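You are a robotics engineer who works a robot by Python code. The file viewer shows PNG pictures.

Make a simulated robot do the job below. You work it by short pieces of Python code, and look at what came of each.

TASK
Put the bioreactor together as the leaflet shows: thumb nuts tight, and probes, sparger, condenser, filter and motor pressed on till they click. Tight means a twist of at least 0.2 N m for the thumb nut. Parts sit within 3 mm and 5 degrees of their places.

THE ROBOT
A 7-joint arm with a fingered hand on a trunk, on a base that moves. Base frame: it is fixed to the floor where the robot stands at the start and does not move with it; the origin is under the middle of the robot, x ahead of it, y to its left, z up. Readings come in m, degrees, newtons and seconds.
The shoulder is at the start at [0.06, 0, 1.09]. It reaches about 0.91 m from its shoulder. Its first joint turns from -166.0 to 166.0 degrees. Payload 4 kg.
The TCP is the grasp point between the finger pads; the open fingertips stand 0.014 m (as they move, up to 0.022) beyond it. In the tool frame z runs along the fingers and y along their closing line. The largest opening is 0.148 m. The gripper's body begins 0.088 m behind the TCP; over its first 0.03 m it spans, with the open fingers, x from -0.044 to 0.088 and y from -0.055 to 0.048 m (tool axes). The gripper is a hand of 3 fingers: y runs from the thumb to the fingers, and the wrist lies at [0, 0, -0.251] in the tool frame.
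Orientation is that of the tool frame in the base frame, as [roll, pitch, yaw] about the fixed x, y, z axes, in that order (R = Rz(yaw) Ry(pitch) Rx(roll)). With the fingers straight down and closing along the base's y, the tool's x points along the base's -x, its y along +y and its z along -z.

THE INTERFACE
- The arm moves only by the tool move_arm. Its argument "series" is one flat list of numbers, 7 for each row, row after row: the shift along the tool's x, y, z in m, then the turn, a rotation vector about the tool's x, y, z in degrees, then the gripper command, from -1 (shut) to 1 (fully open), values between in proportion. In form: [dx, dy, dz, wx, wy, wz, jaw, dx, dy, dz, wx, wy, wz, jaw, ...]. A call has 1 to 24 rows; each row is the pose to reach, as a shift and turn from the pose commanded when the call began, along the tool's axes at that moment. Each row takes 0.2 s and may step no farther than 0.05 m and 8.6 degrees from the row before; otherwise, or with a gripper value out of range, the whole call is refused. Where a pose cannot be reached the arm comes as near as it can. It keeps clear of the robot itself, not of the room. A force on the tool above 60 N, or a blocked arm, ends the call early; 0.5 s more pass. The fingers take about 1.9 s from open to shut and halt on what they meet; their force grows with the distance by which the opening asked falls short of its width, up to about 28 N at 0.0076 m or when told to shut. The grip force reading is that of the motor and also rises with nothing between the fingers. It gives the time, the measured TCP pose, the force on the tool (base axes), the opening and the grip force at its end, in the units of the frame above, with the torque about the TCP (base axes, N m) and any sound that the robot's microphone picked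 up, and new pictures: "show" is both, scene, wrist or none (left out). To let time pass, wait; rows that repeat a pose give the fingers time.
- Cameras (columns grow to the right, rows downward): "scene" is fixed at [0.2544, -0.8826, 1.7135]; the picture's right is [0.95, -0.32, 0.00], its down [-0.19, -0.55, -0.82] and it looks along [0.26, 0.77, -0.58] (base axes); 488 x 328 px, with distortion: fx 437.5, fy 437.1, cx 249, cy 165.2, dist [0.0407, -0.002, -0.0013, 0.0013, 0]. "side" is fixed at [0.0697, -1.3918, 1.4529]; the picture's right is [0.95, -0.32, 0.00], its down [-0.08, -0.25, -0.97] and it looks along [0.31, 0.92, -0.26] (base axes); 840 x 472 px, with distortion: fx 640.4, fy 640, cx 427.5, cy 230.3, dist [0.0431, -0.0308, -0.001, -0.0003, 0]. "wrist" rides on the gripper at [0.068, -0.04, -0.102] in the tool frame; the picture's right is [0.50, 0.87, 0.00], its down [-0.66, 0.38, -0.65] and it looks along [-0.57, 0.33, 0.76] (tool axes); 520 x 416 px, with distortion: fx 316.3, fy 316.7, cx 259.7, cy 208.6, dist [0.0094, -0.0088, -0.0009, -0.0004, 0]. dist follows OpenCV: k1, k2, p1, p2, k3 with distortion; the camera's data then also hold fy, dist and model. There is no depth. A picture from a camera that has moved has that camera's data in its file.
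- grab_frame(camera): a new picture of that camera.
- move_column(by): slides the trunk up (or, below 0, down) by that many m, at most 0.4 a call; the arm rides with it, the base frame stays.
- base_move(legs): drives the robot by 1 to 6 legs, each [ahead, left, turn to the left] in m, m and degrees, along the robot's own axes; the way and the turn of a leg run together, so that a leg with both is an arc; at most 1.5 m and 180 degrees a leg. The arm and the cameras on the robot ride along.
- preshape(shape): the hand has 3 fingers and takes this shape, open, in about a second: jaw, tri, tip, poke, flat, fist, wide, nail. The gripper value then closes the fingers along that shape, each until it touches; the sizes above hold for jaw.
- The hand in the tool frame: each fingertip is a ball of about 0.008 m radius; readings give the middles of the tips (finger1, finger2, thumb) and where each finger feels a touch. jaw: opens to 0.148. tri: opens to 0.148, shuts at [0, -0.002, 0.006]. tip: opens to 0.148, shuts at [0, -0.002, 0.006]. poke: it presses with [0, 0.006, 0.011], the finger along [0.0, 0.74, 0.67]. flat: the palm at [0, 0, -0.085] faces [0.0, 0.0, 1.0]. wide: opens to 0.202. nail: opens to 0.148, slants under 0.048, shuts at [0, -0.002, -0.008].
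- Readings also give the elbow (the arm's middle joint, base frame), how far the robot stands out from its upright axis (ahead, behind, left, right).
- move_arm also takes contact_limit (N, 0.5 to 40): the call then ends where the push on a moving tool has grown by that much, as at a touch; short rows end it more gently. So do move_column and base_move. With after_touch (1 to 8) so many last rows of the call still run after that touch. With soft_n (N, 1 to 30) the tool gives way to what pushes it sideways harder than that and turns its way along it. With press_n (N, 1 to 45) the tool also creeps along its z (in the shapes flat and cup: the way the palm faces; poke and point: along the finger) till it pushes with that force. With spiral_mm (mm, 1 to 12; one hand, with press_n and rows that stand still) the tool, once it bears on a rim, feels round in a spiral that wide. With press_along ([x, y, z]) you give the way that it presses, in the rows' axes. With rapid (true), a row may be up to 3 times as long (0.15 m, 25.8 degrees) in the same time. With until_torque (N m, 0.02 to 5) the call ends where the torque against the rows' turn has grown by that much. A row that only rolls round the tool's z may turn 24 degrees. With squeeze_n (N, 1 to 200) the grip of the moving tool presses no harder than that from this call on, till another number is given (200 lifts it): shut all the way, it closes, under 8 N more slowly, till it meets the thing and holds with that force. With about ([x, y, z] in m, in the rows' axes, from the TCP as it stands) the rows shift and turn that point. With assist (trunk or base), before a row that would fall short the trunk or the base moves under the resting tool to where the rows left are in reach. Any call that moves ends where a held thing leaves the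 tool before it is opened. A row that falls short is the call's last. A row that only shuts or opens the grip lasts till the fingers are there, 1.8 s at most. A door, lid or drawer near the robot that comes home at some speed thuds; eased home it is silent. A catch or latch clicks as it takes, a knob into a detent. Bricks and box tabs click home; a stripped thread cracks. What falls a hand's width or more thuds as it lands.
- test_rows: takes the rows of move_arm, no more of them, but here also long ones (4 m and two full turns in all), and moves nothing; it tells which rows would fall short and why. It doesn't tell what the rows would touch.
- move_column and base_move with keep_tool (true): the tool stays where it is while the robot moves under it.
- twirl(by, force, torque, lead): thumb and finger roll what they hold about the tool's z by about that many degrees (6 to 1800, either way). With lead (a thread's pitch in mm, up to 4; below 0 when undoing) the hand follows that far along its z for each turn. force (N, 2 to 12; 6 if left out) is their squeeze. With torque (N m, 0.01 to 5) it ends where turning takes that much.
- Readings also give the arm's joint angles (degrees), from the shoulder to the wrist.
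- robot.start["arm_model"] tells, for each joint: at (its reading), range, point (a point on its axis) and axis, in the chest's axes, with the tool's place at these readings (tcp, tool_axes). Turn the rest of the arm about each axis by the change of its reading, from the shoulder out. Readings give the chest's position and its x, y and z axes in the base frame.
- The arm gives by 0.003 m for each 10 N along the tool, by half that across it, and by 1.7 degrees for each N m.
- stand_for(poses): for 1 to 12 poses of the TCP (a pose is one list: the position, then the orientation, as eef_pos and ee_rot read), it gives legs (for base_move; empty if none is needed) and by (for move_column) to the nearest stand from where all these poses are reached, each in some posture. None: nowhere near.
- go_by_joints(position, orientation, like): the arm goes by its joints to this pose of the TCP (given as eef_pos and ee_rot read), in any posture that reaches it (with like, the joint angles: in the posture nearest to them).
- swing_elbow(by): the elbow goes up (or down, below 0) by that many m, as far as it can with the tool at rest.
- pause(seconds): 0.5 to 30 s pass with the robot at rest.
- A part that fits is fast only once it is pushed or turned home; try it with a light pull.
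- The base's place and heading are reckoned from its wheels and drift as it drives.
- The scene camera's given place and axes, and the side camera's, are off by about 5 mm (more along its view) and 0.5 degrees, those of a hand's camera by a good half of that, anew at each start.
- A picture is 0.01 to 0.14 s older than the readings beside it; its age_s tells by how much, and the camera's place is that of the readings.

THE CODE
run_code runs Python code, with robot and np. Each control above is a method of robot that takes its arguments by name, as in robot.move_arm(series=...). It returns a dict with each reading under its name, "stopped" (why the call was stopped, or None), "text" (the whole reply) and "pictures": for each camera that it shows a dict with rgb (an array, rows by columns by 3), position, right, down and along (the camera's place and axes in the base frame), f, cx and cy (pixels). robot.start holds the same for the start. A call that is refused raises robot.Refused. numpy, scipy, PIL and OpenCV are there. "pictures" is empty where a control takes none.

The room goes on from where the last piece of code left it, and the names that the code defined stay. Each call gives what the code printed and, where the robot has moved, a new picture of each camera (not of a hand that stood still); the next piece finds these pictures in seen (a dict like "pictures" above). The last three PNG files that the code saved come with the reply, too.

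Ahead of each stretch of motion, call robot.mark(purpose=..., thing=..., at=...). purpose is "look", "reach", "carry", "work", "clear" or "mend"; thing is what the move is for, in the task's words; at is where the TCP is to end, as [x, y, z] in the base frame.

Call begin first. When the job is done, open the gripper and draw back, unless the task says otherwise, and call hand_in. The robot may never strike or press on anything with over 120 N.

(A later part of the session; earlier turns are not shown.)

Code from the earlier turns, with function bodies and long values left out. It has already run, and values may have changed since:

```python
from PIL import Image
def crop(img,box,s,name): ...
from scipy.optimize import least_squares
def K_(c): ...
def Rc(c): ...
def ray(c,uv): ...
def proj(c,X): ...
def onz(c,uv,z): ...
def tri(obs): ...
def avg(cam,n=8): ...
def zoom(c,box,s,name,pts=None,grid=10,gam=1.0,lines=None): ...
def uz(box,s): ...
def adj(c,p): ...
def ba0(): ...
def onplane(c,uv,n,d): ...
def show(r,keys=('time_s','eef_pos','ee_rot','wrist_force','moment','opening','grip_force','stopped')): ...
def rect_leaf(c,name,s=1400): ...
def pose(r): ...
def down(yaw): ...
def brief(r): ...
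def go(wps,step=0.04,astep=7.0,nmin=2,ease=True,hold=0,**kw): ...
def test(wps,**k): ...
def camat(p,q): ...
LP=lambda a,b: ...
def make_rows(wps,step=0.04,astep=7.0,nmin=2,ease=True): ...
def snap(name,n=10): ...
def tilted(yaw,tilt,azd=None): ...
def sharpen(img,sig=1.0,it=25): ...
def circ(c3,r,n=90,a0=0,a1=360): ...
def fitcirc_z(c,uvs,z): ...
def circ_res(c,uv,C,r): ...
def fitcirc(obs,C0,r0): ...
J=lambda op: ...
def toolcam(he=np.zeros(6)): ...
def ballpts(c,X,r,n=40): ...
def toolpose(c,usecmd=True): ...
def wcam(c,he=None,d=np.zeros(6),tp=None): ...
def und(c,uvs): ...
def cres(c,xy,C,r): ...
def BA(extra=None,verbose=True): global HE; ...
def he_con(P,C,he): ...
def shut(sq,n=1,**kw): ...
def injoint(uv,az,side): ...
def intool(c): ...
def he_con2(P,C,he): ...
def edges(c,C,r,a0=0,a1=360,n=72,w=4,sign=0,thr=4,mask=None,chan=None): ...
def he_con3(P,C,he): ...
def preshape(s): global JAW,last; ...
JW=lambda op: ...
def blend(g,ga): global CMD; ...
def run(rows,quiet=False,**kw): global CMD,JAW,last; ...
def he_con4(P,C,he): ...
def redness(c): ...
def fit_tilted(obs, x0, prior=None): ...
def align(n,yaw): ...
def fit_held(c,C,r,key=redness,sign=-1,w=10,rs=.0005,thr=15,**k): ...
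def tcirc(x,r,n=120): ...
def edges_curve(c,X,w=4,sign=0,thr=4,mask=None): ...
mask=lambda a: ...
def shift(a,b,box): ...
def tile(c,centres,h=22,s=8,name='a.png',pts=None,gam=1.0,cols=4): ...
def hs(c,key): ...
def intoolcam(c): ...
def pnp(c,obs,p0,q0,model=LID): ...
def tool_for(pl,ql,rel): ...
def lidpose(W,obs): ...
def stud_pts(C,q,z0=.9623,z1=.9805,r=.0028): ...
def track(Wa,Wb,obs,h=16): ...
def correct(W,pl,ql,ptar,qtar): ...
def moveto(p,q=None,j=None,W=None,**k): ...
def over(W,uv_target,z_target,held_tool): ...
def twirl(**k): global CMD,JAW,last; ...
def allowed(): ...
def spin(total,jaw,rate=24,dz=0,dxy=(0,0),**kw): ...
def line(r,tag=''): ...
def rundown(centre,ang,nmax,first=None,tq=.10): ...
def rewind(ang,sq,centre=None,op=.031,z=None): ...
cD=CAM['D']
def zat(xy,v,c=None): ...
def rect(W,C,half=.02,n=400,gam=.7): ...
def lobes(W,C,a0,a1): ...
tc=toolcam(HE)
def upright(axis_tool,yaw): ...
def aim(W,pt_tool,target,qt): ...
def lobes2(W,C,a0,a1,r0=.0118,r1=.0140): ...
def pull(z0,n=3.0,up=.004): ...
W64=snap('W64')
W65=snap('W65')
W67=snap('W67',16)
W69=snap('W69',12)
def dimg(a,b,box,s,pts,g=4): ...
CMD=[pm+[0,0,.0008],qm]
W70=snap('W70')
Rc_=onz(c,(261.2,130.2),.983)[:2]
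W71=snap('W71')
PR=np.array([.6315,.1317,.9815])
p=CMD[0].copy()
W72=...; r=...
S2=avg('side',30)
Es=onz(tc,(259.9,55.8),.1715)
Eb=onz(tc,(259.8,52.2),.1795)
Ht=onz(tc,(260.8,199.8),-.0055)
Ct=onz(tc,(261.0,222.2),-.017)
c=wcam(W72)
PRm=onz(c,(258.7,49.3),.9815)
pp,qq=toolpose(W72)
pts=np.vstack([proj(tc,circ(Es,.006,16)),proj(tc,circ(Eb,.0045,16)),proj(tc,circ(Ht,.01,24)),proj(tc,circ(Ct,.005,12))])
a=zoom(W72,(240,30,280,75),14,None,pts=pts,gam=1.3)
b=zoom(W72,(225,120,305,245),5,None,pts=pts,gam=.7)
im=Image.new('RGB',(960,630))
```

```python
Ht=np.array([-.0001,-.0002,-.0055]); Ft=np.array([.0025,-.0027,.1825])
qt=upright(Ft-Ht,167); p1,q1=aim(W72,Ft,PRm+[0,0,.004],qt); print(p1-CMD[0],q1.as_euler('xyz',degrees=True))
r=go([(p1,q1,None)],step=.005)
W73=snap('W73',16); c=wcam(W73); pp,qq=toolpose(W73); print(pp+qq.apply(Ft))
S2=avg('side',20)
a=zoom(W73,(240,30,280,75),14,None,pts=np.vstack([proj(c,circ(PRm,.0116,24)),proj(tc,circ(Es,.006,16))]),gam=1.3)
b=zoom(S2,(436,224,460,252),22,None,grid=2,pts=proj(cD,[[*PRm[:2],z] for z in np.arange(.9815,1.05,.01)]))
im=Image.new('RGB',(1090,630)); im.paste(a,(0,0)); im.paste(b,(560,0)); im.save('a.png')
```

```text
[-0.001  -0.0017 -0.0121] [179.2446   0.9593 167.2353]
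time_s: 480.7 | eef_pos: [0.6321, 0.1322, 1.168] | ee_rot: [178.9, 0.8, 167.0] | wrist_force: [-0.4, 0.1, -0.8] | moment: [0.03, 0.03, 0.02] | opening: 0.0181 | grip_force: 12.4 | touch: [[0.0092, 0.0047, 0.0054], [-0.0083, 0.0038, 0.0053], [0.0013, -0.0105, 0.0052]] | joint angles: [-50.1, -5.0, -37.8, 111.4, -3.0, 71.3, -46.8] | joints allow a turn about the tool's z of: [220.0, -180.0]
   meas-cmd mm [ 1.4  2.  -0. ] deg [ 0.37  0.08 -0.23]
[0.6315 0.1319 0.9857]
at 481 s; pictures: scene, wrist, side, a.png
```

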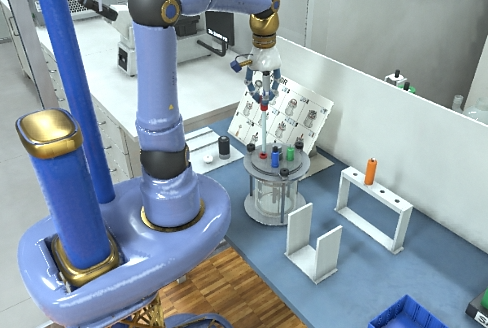

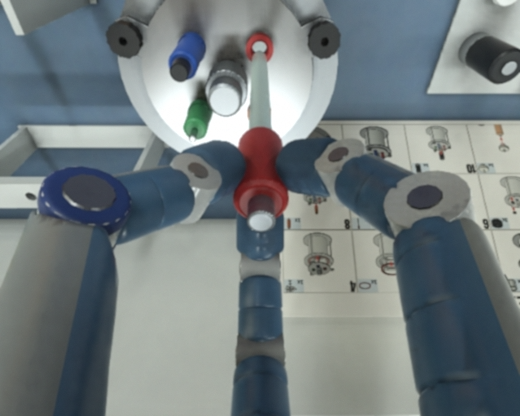

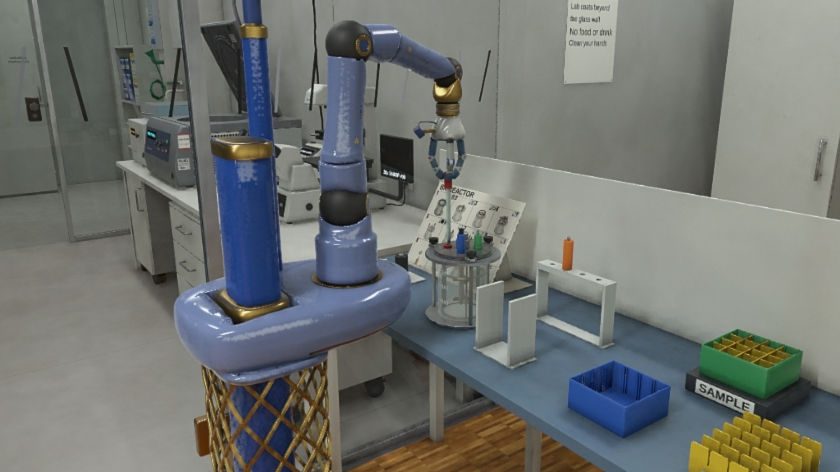

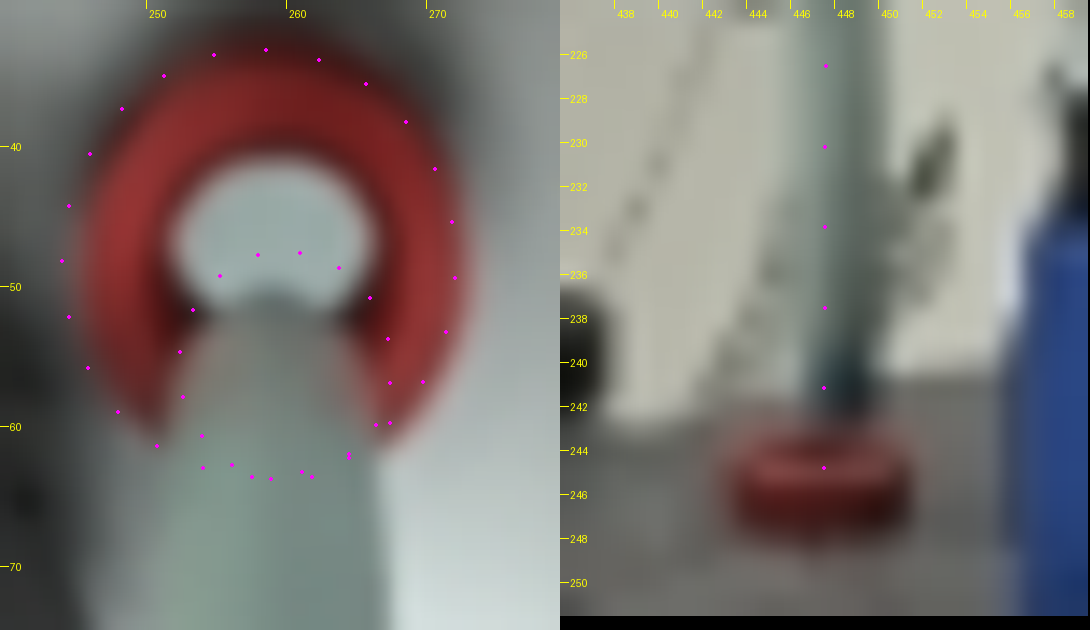

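```python
W74=snap('W74',16); print(shift(W73,W74,(248,44,272,70)),shift(W72,W74,(240,175,282,235)),shift(W72,W74,(245,100,276,140)))
Es=onz(tc,(259.3,59.5),.1715); Eb=onz(tc,(259.1,56.3),.1795); print(Es,Eb)
c=wcam(W74); PRm2=onz(c,(259.2,48.3),.9815); pp,qq=toolpose(W74); print(PRm2,pp+qq.apply(Es),pp+qq.apply(Eb),pp+qq.apply(Ht))
print(proj(cD,[pp+qq.apply(Es),pp+qq.apply(Eb),PRm2,pp+qq.apply(Ht)]))
pts=np.vstack([proj(tc,circ(Es,.006,16)),proj(tc,circ(Eb,.0045,16)),proj(tc,circ(Ht,.01,24)),proj(c,circ(PRm2,.0116,24))])
a=zoom(W74,(240,30,280,75),14,None,pts=pts,gam=1.3); b=zoom(W74,(225,120,305,245),5,None,pts=pts,gam=.7)
im=Image.new('RGB',(960,630)); im.paste(a,(0,0)); im.paste(b,(560,0)); im.save('a.png')
S2=avg('side',20); zoom(S2,(422,150,477,262),8,'b.png',pts=proj(cD,np.array([[*PRm2[:2],z] for z in np.arange(.9815,1.2,.02)])))
```

```text
[ 0. -0.] [-0.36 -2.05] [-0.57  0.13]
[-0.0005 -0.0014  0.1715] [-0.0005 -0.0016  0.1795]
[0.6307 0.1312 0.9815] [0.6346 0.1324 0.9967] [0.6346 0.1323 0.9887] [0.6314 0.1313 1.1737]
[[448.4345 238.9349]
 [448.4417 241.8579]
 [447.1979 244.736 ]
 [447.6459 172.8313]]
at 481 s; pictures: a.png, b.png
```

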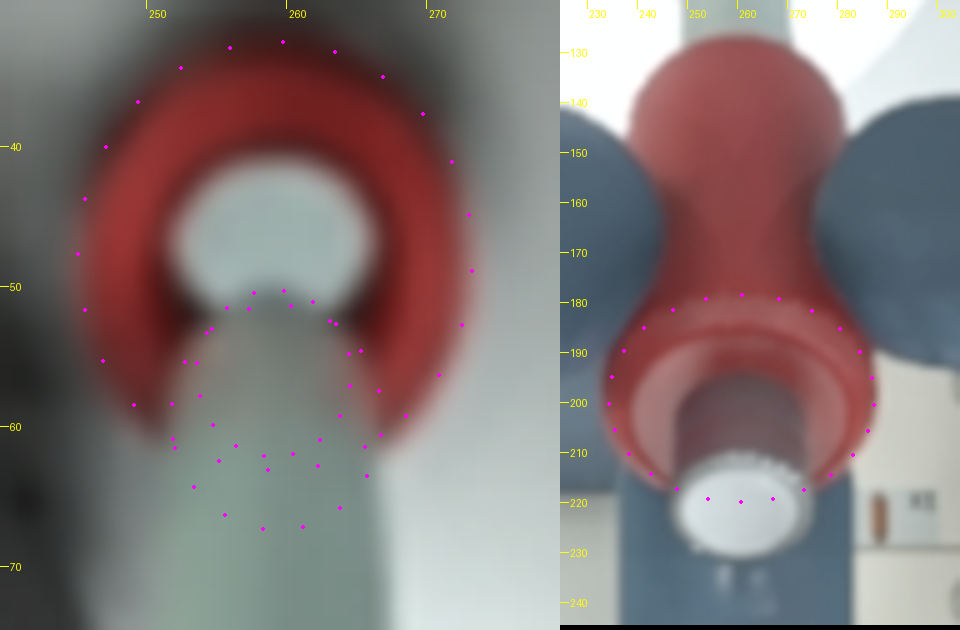

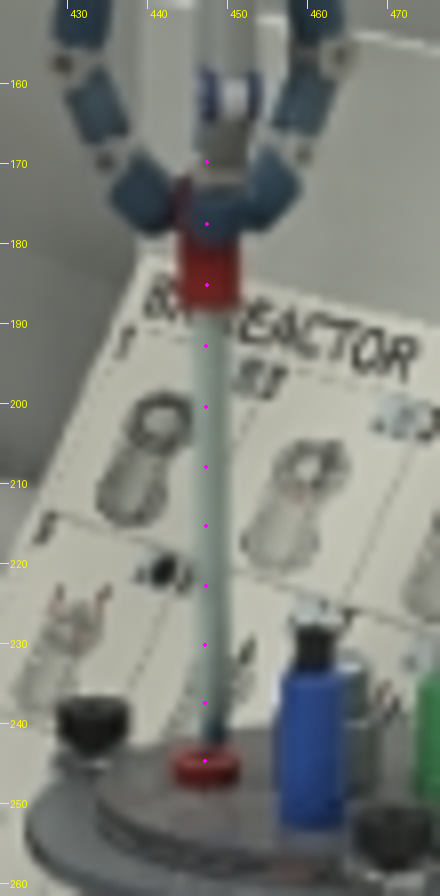

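```python
Ht=np.array([.0003,-.0005,-.0055]); Ft=np.array([.0001,-.0017,.1825])
qt=upright(Ft-Ht,167); p1,q1=aim(W74,Ft,PRm2+[0,0,.003],qt); print(p1-CMD[0],q1.as_euler('xyz',degrees=True))
r=go([(p1,q1,None),(p1-[0,0,.006],q1,None)],step=.003,astep=.6,contact_limit=3)
W75=snap('W75',12); c=wcam(W75); pp,qq=toolpose(W75); print(pp+qq.apply(Ft))
S2=avg('side',20)
a=zoom(W75,(240,30,280,75),14,None,pts=np.vstack([proj(c,circ(PRm2,.0116,24))]),gam=1.3)
b=zoom(S2,(436,224,460,252),22,None,grid=2,pts=proj(cD,[[*PRm2[:2],z] for z in np.arange(.9815,1.05,.01)]))
im=Image.new('RGB',(1090,630)); im.paste(a,(0,0)); im.paste(b,(560,0)); im.save('a.png')
```

```text
[-0.0003  0.     -0.0012] [179.7305   0.0513 167.1127]
time_s: 482.1 | eef_pos: [0.6319, 0.1305, 1.1603] | ee_rot: [179.5, 0.2, 167.0] | wrist_force: [0.5, 0.7, 0.2] | moment: [0.04, 0.01, 0.03] | opening: 0.0181 | grip_force: 12.9 | touch: [[0.0086, 0.0047, 0.0049], [-0.0096, 0.0038, 0.0052], [0.0011, -0.0108, 0.0055]] | joint angles: [-49.9, -4.0, -38.1, 112.0, -2.4, 70.8, -47.4] | joints allow a turn about the tool's z of: [220.0, -120.0]
   meas-cmd mm [ 1.3 -0.  -0.5] deg [ 0.19 -0.2  -0.11]
[0.6317 0.1306 0.978 ]
at 482 s; pictures: scene, wrist, side, a.png
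```

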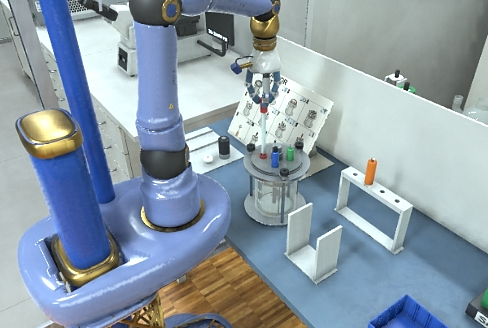

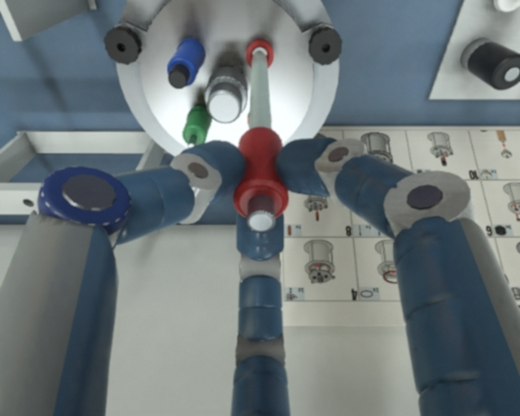

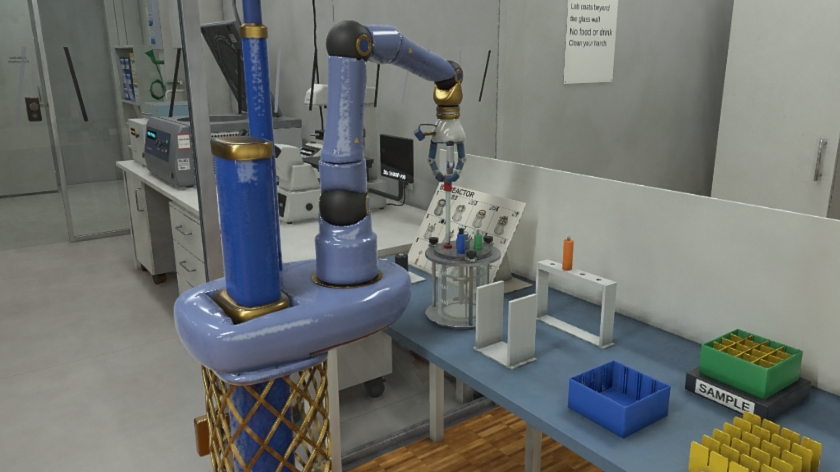

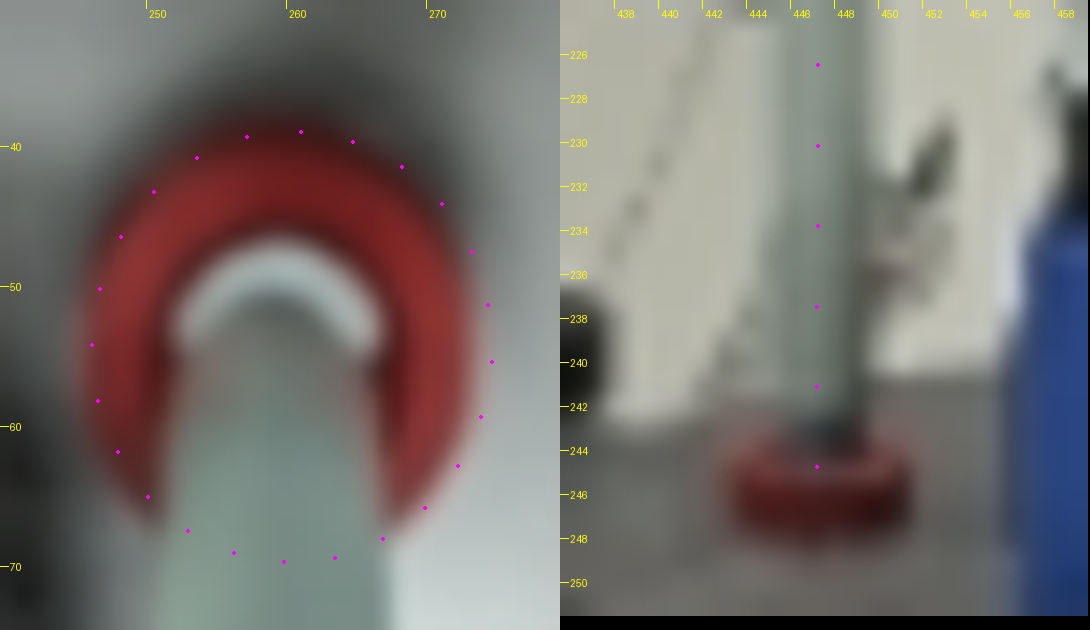

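```python
p=CMD[0].copy()+[-.0007,.0002,0]
r=go([(np.r_[p[:2],1.148],None,None),(np.r_[p[:2],1.098],None,None)],step=.005,contact_limit=3)
W76=snap('W76',12); c=wcam(W76); pp,qq=toolpose(W76); print(pp+qq.apply(Ht),pp+qq.apply([0,-.001,.116]))
zoom(W76,(230,55,290,135),8,'a.png',pts=np.vstack([proj(c,circ(PRm2,.0116,24))]),gam=1.1)
```

```text
time_s: 485.8 | eef_pos: [0.6304, 0.1311, 1.1015] | ee_rot: [179.5, 0.2, 167.0] | wrist_force: [-1.1, -0.2, -0.3] | moment: [-0.02, 0.01, 0.03] | opening: 0.0183 | grip_force: 16.1 | touch: [[0.0078, 0.0044, 0.005], [-0.0107, 0.004, 0.0053], [0.0001, -0.0104, 0.0048]] | joint angles: [-48.4, 0.0, -38.4, 119.8, 0.2, 59.7, -50.2] | joints allow a turn about the tool's z of: [220.0, -120.0] | stopped in row 14: the force on the tool changed by as much as was asked; the commanded pose now lies on the row's line, as far along as the tool got
   meas-cmd mm [0.3 0.4 3.5] deg [ 0.13 -0.14 -0.08]
   (CMD reset)
[0.6301 0.131  1.1062] [0.6309 0.1314 0.9847]
at 486 s; pictures: scene, wrist, side, a.png
```

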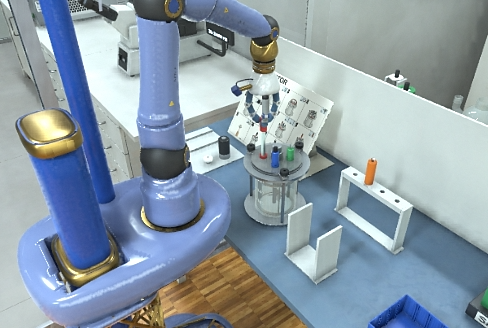

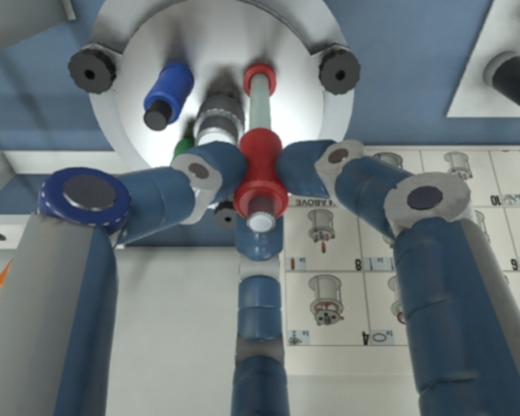

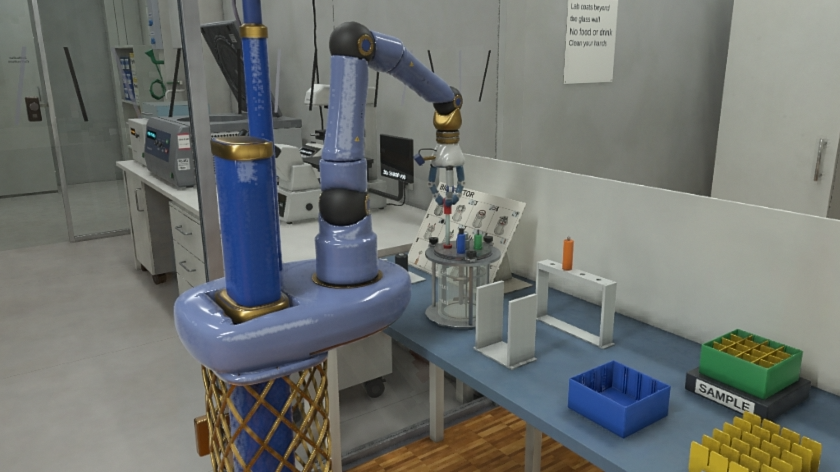

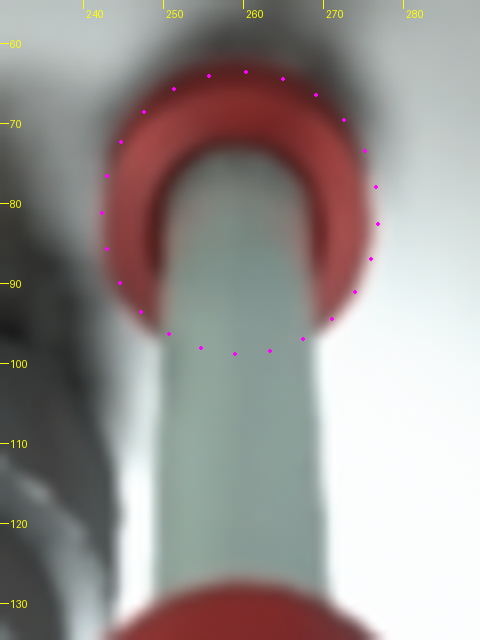

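```python
robot.mark(purpose='work',thing='red probe',at=[.631,.131,1.015])
p2=np.array([.6307,.1309])
r=go([(np.r_[p2,1.078],None,None)],step=.002,ease=False,contact_limit=14,squeeze_n=21)
```

```text
time_s: 488.6 | eef_pos: [0.6313, 0.1319, 1.079] | ee_rot: [179.5, 0.3, 167.0] | wrist_force: [-0.6, -0.3, 5.9] | moment: [-0.01, -0.02, 0.0] | opening: 0.0186 | grip_force: 21.0 | touch: [[0.0092, 0.0053, 0.0051], [-0.0083, 0.005, 0.0045], [-0.001, -0.0096, 0.0041]] | joint angles: [-47.7, 2.1, -38.4, 122.1, 1.9, 55.7, -51.8] | joints allow a turn about the tool's z of: [220.0, -120.0]
   meas-cmd mm [0.6 1.  1. ] deg [-0.02 -0.1  -0.  ]
at 489 s; pictures: scene, wrist, side
```

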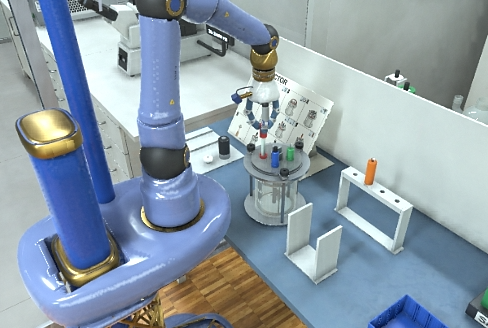

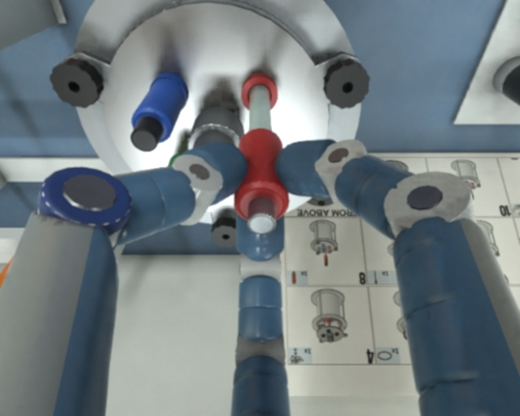

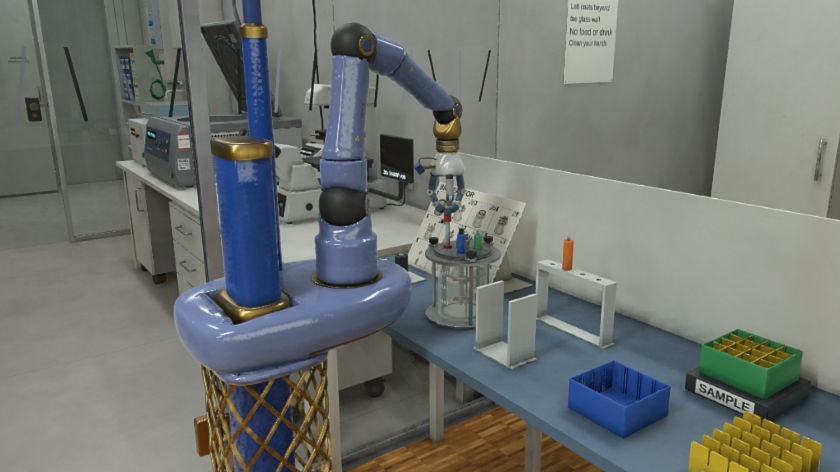

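```python
p2=p2+[-.0002,-.0004]
r=go([(np.r_[p2,1.0105],None,None)],step=.004,ease=False,contact_limit=12)
if 'snap' in r['text'] and not r['stopped']:
    u=(r['wrist_force'][2]+5)/2800
    r=run([[0,0,-u*a,0,0,0,-1] for a in (.4,.75,1,1,1)])
```

```text
time_s: 492.7 | eef_pos: [0.6307, 0.1312, 1.0141] | ee_rot: [179.4, 0.3, 167.0] | wrist_force: [1.3, 1.1, 13.7] | moment: [0.02, -0.01, 0.0] | opening: 0.0188 | grip_force: 21.1 | touch: [[0.0094, 0.0052, 0.0049], [-0.0089, 0.0048, 0.0055], [0.0, -0.0102, 0.0053]] | joint angles: [-44.1, 10.1, -36.9, 127.7, 9.2, 43.9, -59.0] | joints allow a turn about the tool's z of: [280.0, -120.0] | heard: snap
   meas-cmd mm [0.2 0.7 3.6] deg [ 0.07 -0.12  0.  ]
time_s: 493.8 | eef_pos: [0.6318, 0.1319, 1.0157] | ee_rot: [179.5, 0.3, 167.0] | wrist_force: [2.1, 0.6, -4.6] | mean force: [2.36, 1.99, -4.42] | moment: [0.03, -0.05, 0.0] | opening: 0.0187 | grip_force: 20.6 | touch: [[0.0077, 0.0048, 0.0053], [-0.0091, 0.0053, 0.0061], [-0.0004, -0.0103, 0.0052]] | joint angles: [-44.2, 9.7, -36.9, 127.8, 8.7, 44.2, -58.5] | joints allow a turn about the tool's z of: [280.0, -120.0]
   meas-cmd mm [ 1.3  1.5 -1.5] deg [-0.02 -0.1  -0.  ]
at 494 s; pictures: scene, wrist, side
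```

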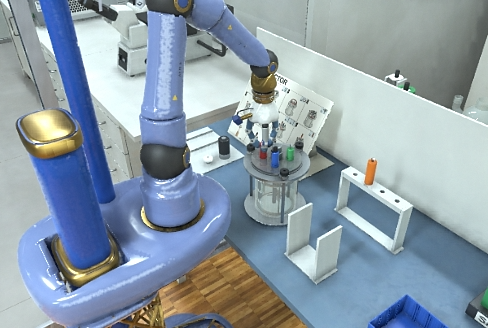

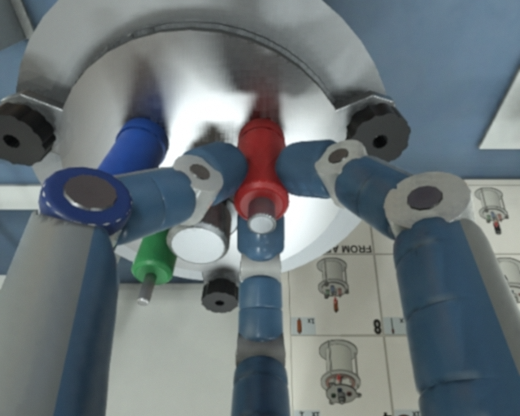

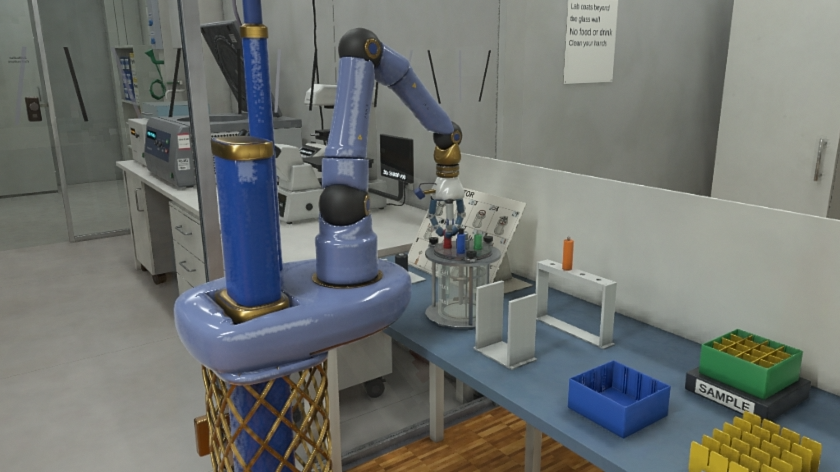

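```python
print(tri([(wcam(W64),(305.7,48)),(wcam(W65),(327,141.5)),(wcam(W71),(119,346.5)),(wcam(W70),(165,221))]))
robot.mark(purpose='clear',thing='red probe',at=[.631,.131,1.06])
r=run([[0,0,.001,0,0,0,J(.033)]],quiet=True); line(r)
Oc=np.array([.8844,-.0499])
robot.mark(purpose='reach',thing='orange condenser',at=[*Oc,1.002])
wps=[([.631,.131,1.06],None,J(.035)),([.75,.05,1.085],down(159),None),([Oc[0]-.001,Oc[1]+.001,1.065],down(152),J(.042))]
r=go(wps,step=.035)
W77=snap('W77'); c=wcam(W77)
pts=np.vstack([proj(c,circ([*Oc,z],rr,20)) for z,rr in ((1.03,.004),(1.018,.0125),(.9437,.0125))])
zoom(W77,(200,40,320,200),6,'a.png',gam=.8,pts=pts)
S2=avg('side',12); zoom(S2,(420,210,510,330),8,'b.png')
```

```text
(array([ 0.8843, -0.0498,  1.0289]), [[0.5, 0.5], [1.5, -1.5], [-0.3, 0.7], [-0.7, -0.8]])
 496.1 [0.6318, 0.1315, 1.0162] yaw 167.0 F [0.9, 0.3, -0.4] M [-0.03, -0.01, -0.03] grip 0.0 j [-44 -37 -59] None
time_s: 499.0 | eef_pos: [0.8843, -0.0499, 1.0649] | ee_rot: [-179.8, -0.2, 152.2] | wrist_force: [-0.2, -0.5, -1.0] | moment: [-0.04, -0.02, 0.02] | opening: 0.0405 | grip_force: 0.1 | joint angles: [-1.8, 43.3, -38.1, 70.7, 25.9, 74.7, -80.6] | joints allow a turn about the tool's z of: [270.0, -100.0]
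   meas-cmd mm [ 0.9 -1.  -0.1] deg [-0.08  0.27  0.2 ]
at 499 s; pictures: scene, wrist, side, a.png, b.png
```

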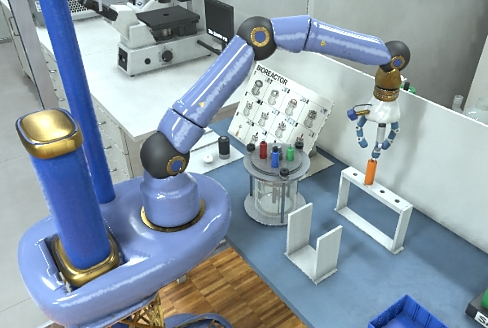

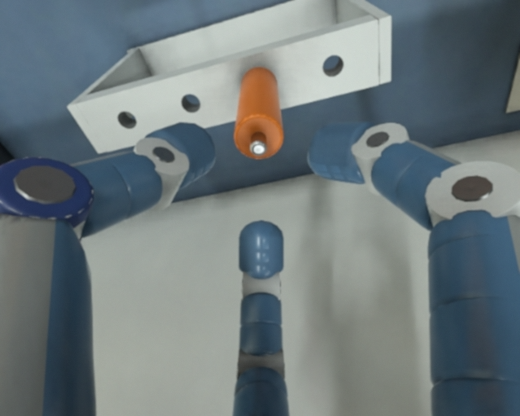

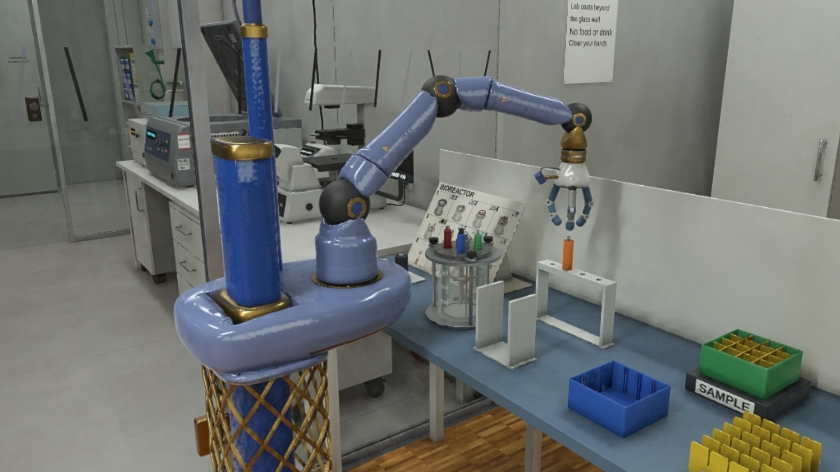

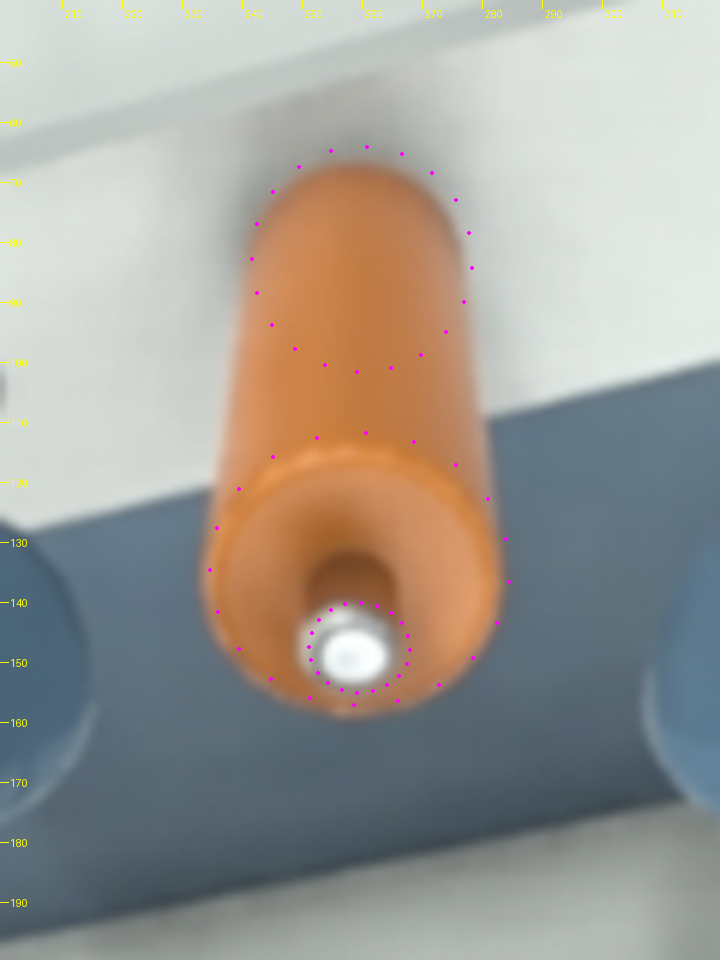

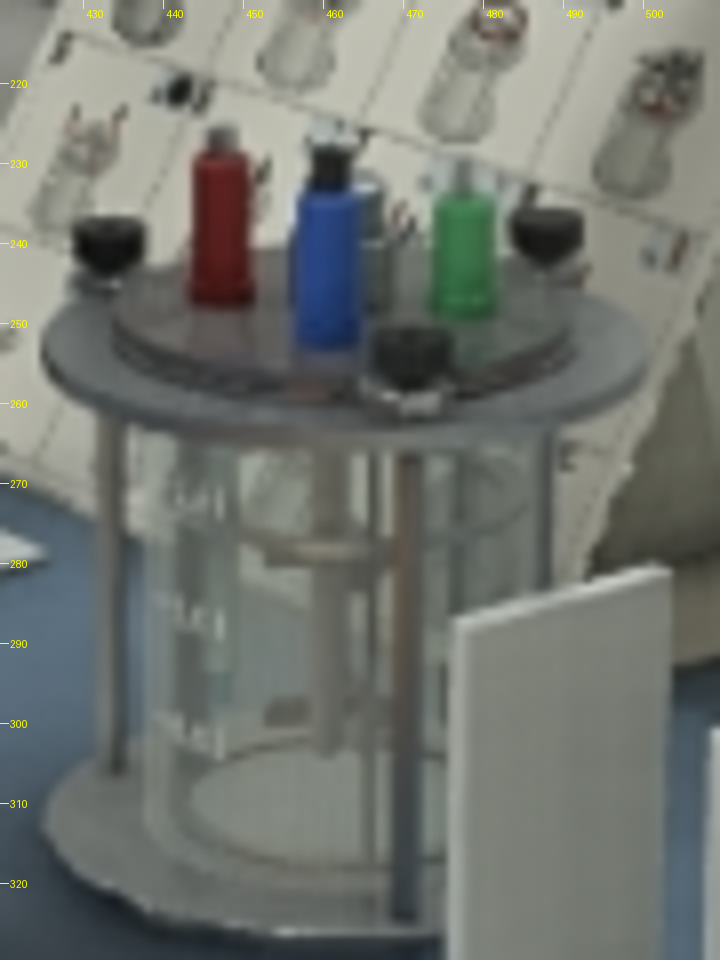

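```python
c=wcam(W77); Oc=onz(c,(258.3,136.4),1.018)[:2]; print(Oc,onz(c,(258.3,148.5),1.029),onz(c,(258.6,84.5),.9437))
p=np.r_[Oc,1.002]-(toolpose(W77)[0]-CMD[0])-[.001,0,0]
r=go([(p+[0,0,.03],down(152),None),(p,down(152),None)],step=.018)
r=shut(21); print(r['fingertips']); zg=r['eef_pos'][2]
POr=np.array([.6853,.1480,.9815])
robot.mark(purpose='carry',thing='orange condenser',at=[*POr[:2],1.04])
p=CMD[0].copy()
r=go([(np.r_[p[:2],1.036],None,None)],step=.008,contact_limit=5)
if not r['stopped']:
    wps=[([p[0]-.01,p[1]+.01,1.065],None,None),([.79,.09,1.105],None,None),([.715,.142,1.095],None,None),([*POr[:2],1.072],None,None)]
    r=go(wps,step=.03)
    W78=snap('W78',16); c=wcam(W78)
    zoom(W78,(220,55,300,175),7,'a.png',pts=np.vstack([proj(c,circ(POr,.0116,24))]),gam=.9)
    S2=avg('side',16)
    col=np.array([[*POr[:2],z] for z in np.arange(.9815,1.1,.02)])
    zoom(S2,(435,190,490,262),10,'b.png',pts=proj(cD,col))
```

```text
[ 0.8849 -0.0505] [ 0.8854 -0.0504  1.029 ] [ 0.8851 -0.0508  0.9437]
time_s: 500.2 | eef_pos: [0.8842, -0.0488, 1.0012] | ee_rot: [-179.8, -0.1, 152.2] | wrist_force: [-0.4, 0.1, -0.1] | moment: [0.01, 0.03, 0.02] | opening: 0.0405 | grip_force: 0.1 | joint angles: [-2.1, 47.0, -37.0, 75.8, 28.5, 66.6, -82.7] | joints allow a turn about the tool's z of: [270.0, -130.0]
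   meas-cmd mm [ 0.2  2.3 -1. ] deg [-0.13  0.18  0.2 ]
time_s: 501.5 | eef_pos: [0.8841, -0.0486, 1.0013] | ee_rot: [-179.8, -0.1, 152.2] | wrist_force: [0.4, 0.1, 0.4] | mean force: [-0.06, 0.23, -0.15] | moment: [0.02, -0.02, 0.01] | opening: 0.0205 | grip_force: 14.6 | touch: [[0.011, 0.0045, 0.0055], [-0.0116, 0.0069, 0.0062], [-0.0011, -0.0108, 0.0059]] | joint angles: [-2.1, 47.0, -37.1, 75.9, 28.5, 66.6, -82.7] | joints allow a turn about the tool's z of: [270.0, -130.0]
   meas-cmd mm [ 0.   1.9 -0.6] deg [-0.09  0.13  0.14]
[[0.0153, 0.0085, 0.0062], [-0.0163, 0.01, 0.0058], [0.0, -0.018, 0.0056]]
time_s: 503.3 | eef_pos: [0.8838, -0.0492, 1.035] | ee_rot: [-179.8, -0.1, 152.2] | wrist_force: [-0.4, 0.0, -1.3] | moment: [0.0, 0.0, 0.03] | opening: 0.02 | grip_force: 21.1 | touch: [[0.0104, 0.0051, 0.0046], [-0.0118, 0.007, 0.0064], [-0.0017, -0.0121, 0.0055]] | joint angles: [-2.1, 44.6, -37.6, 73.5, 26.8, 70.7, -81.5] | joints allow a turn about the tool's z of: [270.0, -130.0]
   meas-cmd mm [-0.3  1.  -1. ] deg [-0.06  0.09  0.1 ]
time_s: 506.1 | eef_pos: [0.6865, 0.1505, 1.073] | ee_rot: [-179.8, 0.1, 152.1] | wrist_force: [0.0, 0.5, -0.7] | moment: [0.0, 0.01, -0.01] | opening: 0.02 | grip_force: 20.9 | touch: [[0.0087, 0.0051, 0.0046], [-0.012, 0.0071, 0.0055], [-0.0007, -0.012, 0.0058]] | joint angles: [-45.2, 14.8, -41.6, 111.1, 11.4, 58.3, -46.8] | joints allow a turn about the tool's z of: [270.0, -130.0]
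   meas-cmd mm [1.2 2.5 1. ] deg [-0.14 -0.11 -0.03]
at 506 s; pictures: scene, wrist, side, a.png, b.png
```

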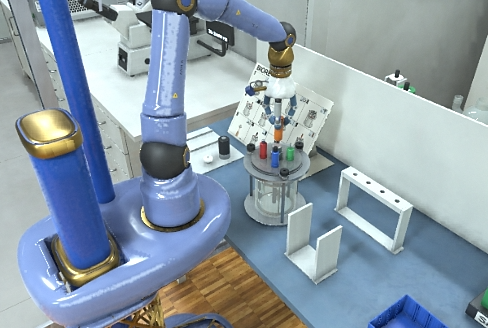

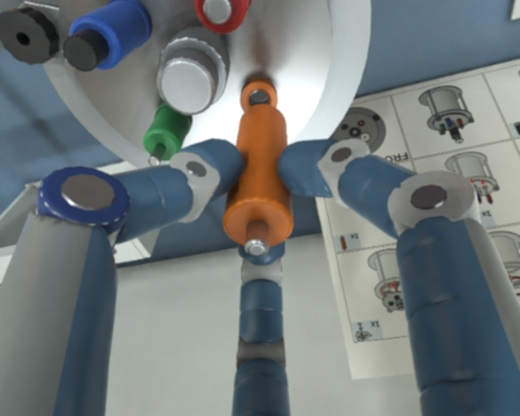

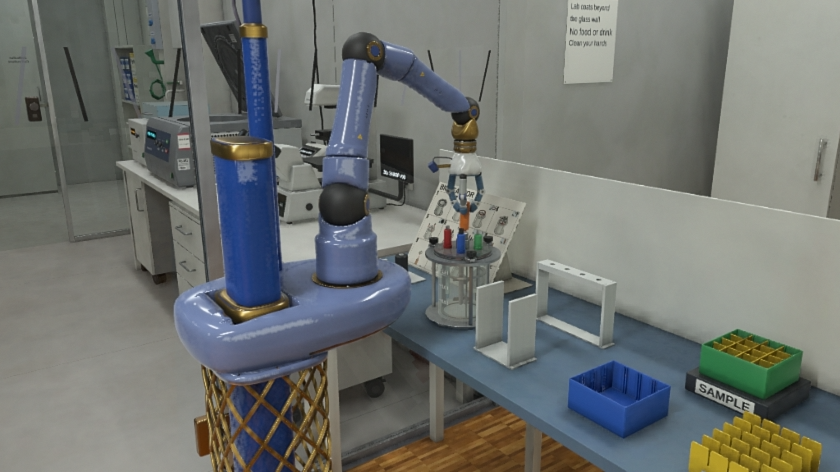

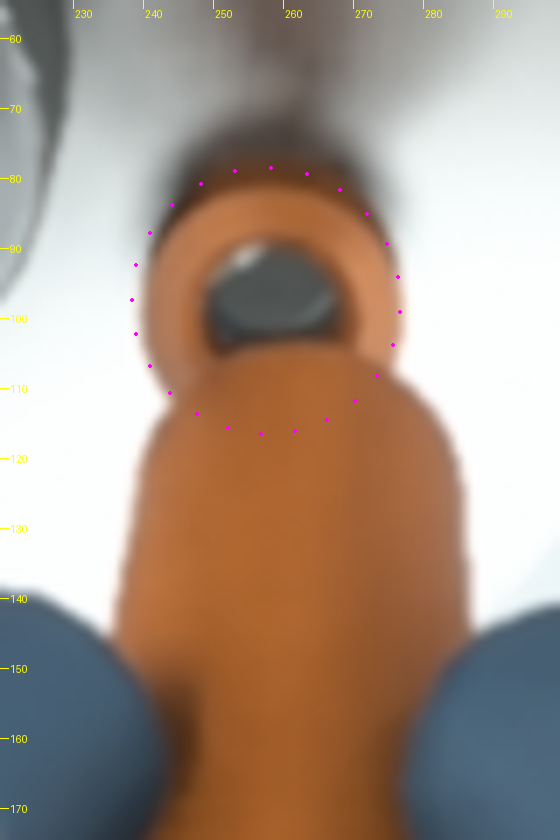

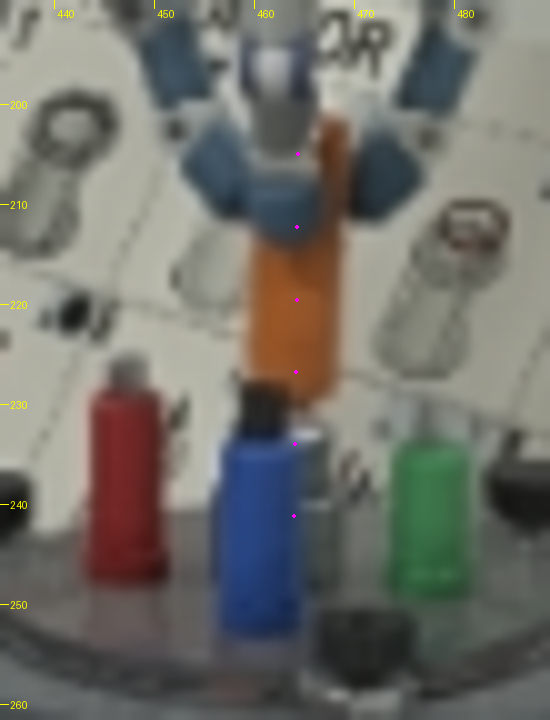

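```python
def fit_circle_tool(W,z,r,uv0,key,sign,a0,a1,w=5,thr=6,freer=False):
    t=dict(W); t.update({k_:tc[k_] for k_ in ('position','right','down','along')})
    C=onz(tc,uv0,z); e=edges(key(t) if key else t,C,r,a0=a0,a1=a1,n=50,w=w,sign=sign,thr=thr)
    X=np.array([onz(tc,uv,z) for uv in e])
    s=least_squares(lambda x:np.r_[(np.linalg.norm(X[:,:2]-x[:2],axis=1)-x[2])*1e3,(x[2]-r)*1e3*(1 if freer else 30)],np.r_[C[:2],r],loss='soft_l1',f_scale=.2)
    return np.r_[s.x[:2],z],s.x[2],e
Cb=onz(tc,(262.2,125.8),.0575); Ct=onz(tc,(258.3,222.8),-.0167); Cn=onz(tc,(256.8,247.3),-.0277); print(Cb,Ct,Cn)
pts=np.vstack([proj(tc,circ(Cb,.0125,36)),proj(tc,circ(Ct,.0125,36)),proj(tc,circ(Cn,.0035,12))])
c=wcam(W78); POm=onz(c,(258.6,99.0),.9815); print(POm)
zoom(W78,(212,70,308,265),6,'a.png',pts=np.vstack([pts,proj(c,circ(POm,.0116,24))]),gam=.9)
pp,qq=toolpose(W78); print(proj(cD,[pp+qq.apply(Cb),pp+qq.apply(Ct)]))
```

```text
[-0.0003  0.0008  0.0575] [-0.0014 -0.0005 -0.0167] [-0.0021 -0.0006 -0.0277]
[0.6857 0.1486 0.9815]
[[464.2021 228.8573]
 [464.8278 201.9669]]
at 506 s; pictures: a.png
```

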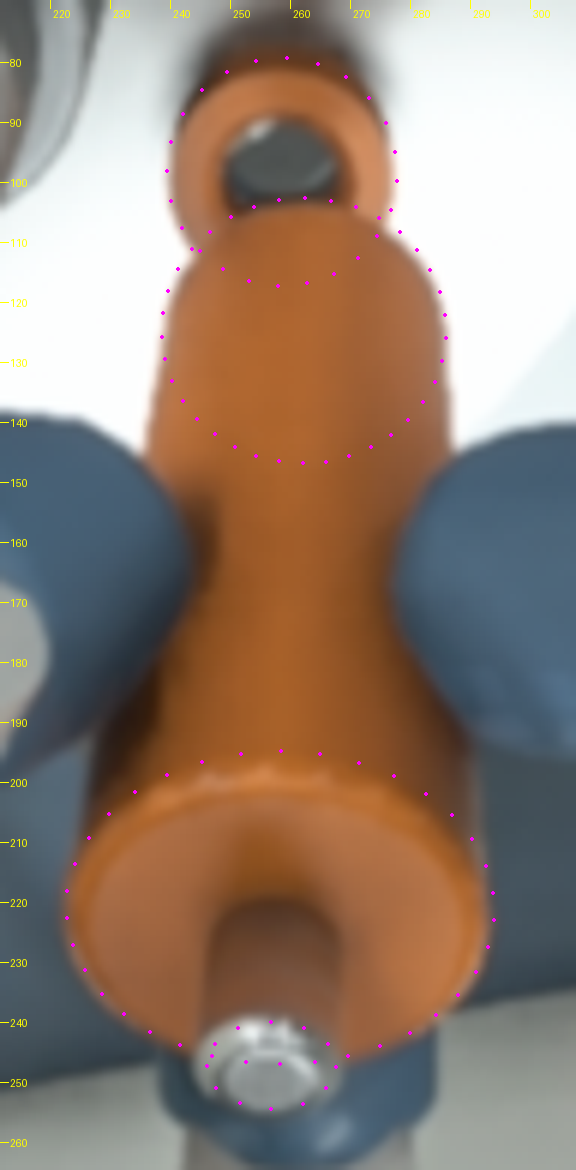

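```python
Ft=np.array([-.0002,.001,.070]); qt=upright(Cb-Ct,152); p1,q1=aim(W78,Ft,POm+[0,0,.004],qt); print(p1-CMD[0],q1.as_euler('xyz',degrees=True))
r=go([(p1+[0,0,.008],q1,None),(p1,q1,None)],step=.005,astep=.8,contact_limit=3)
W79=snap('W79',12); c=wcam(W79); pp,qq=toolpose(W79); print(pp+qq.apply(Ft),shift(W78,W79,(235,195,285,258)))
pts=np.vstack([proj(tc,circ(Cb,.0125,36)),proj(c,circ(POm,.0116,24))])
zoom(W79,(220,70,300,160),8,'a.png',pts=pts,gam=.9)
```

```text
[-0.0013 -0.0011 -0.0169] [-179.0342    0.7791  151.9573]
time_s: 507.4 | eef_pos: [0.6836, 0.1478, 1.0539] | ee_rot: [-179.2, 0.8, 151.8] | wrist_force: [0.4, 0.3, -0.3] | moment: [-0.01, -0.01, -0.01] | opening: 0.0203 | grip_force: 21.2 | touch: [[0.0085, 0.0057, 0.0051], [-0.012, 0.0077, 0.0062], [-0.001, -0.0119, 0.005]] | joint angles: [-45.1, 16.2, -41.2, 113.0, 11.5, 55.3, -46.4] | joints allow a turn about the tool's z of: [260.0, -130.0]
   meas-cmd mm [-1.2 -0.8 -1.8] deg [ 0.14 -0.1  -0.16]
[0.685  0.1479 0.9848] [0.02 0.61]
at 507 s; pictures: scene, wrist, side, a.png
```

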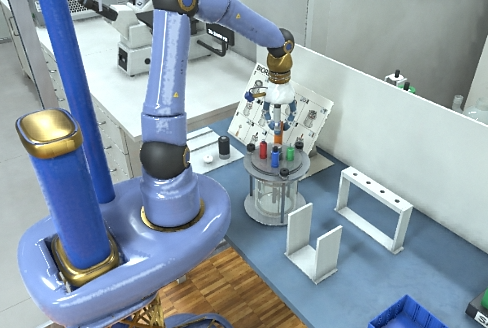

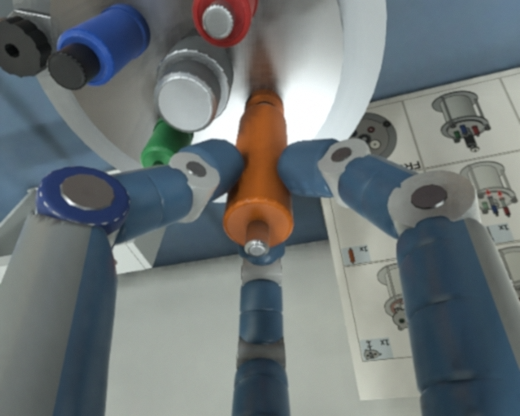

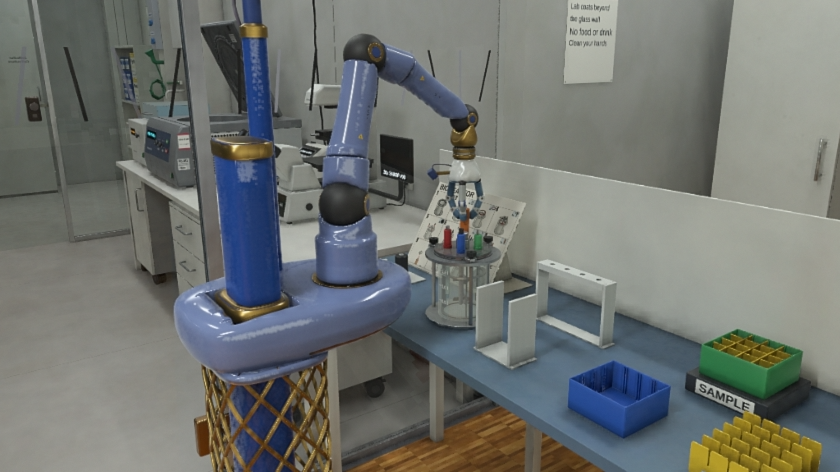

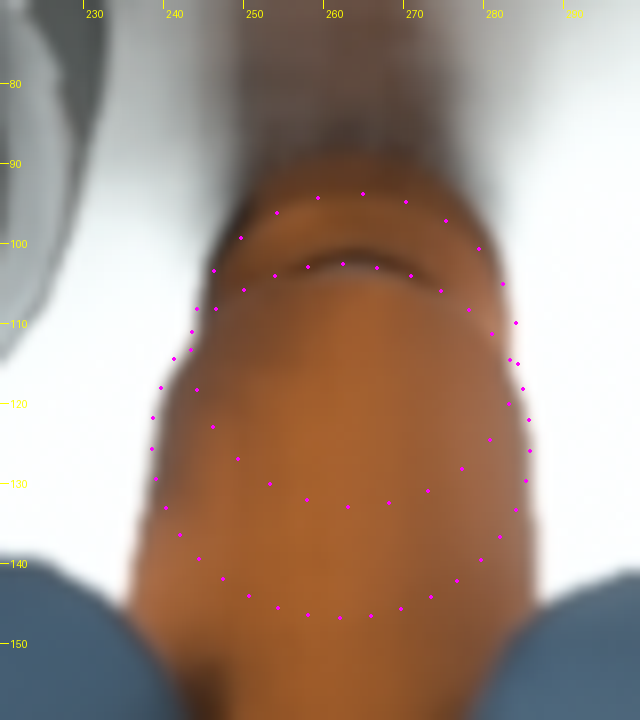

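```python
robot.mark(purpose='work',thing='orange condenser',at=[.685,.148,1.039])
p=CMD[0].copy()+[.0006,.0006,0]
r=go([(np.r_[p[:2],1.05],None,None),(np.r_[p[:2],1.0345],None,None)],step=.002,ease=False,contact_limit=16)
if 'snap' in r['text'] and not r['stopped']:
    u=(r['wrist_force'][2]+5)/2800
    r=run([[0,0,-u*a,0,0,0,-1] for a in (.4,.75,1,1,1)])
```

```text
time_s: 510.1 | eef_pos: [0.684, 0.1487, 1.0381] | ee_rot: [-179.2, 0.9, 151.9] | wrist_force: [0.4, 0.5, 12.1] | moment: [-0.01, -0.05, 0.0] | opening: 0.0204 | grip_force: 21.1 | touch: [[0.01, 0.0061, 0.0046], [-0.012, 0.0071, 0.0048], [-0.0008, -0.012, 0.0056]] | joint angles: [-46.1, 18.1, -42.5, 114.3, 13.8, 52.9, -48.3] | joints allow a turn about the tool's z of: [260.0, -130.0] | heard: snap
   meas-cmd mm [-1.1 -0.3  3.6] deg [ 0.05 -0.16 -0.01]
time_s: 511.6 | eef_pos: [0.6838, 0.1485, 1.0393] | ee_rot: [-179.2, 0.9, 151.9] | wrist_force: [-0.1, 0.2, -2.6] | mean force: [0.55, 0.39, -1.56] | moment: [0.01, -0.02, -0.04] | opening: 0.0203 | grip_force: 21.0 | touch: [[0.0099, 0.0049, 0.0049], [-0.0119, 0.0069, 0.0064], [-0.0009, -0.0119, 0.005]] | joint angles: [-46.1, 18.0, -42.4, 114.2, 13.6, 53.2, -48.1] | joints allow a turn about the tool's z of: [260.0, -130.0]
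   meas-cmd mm [-1.3 -0.6 -1.3] deg [ 0.05 -0.16 -0.01]
at 512 s; pictures: scene, wrist, side
```

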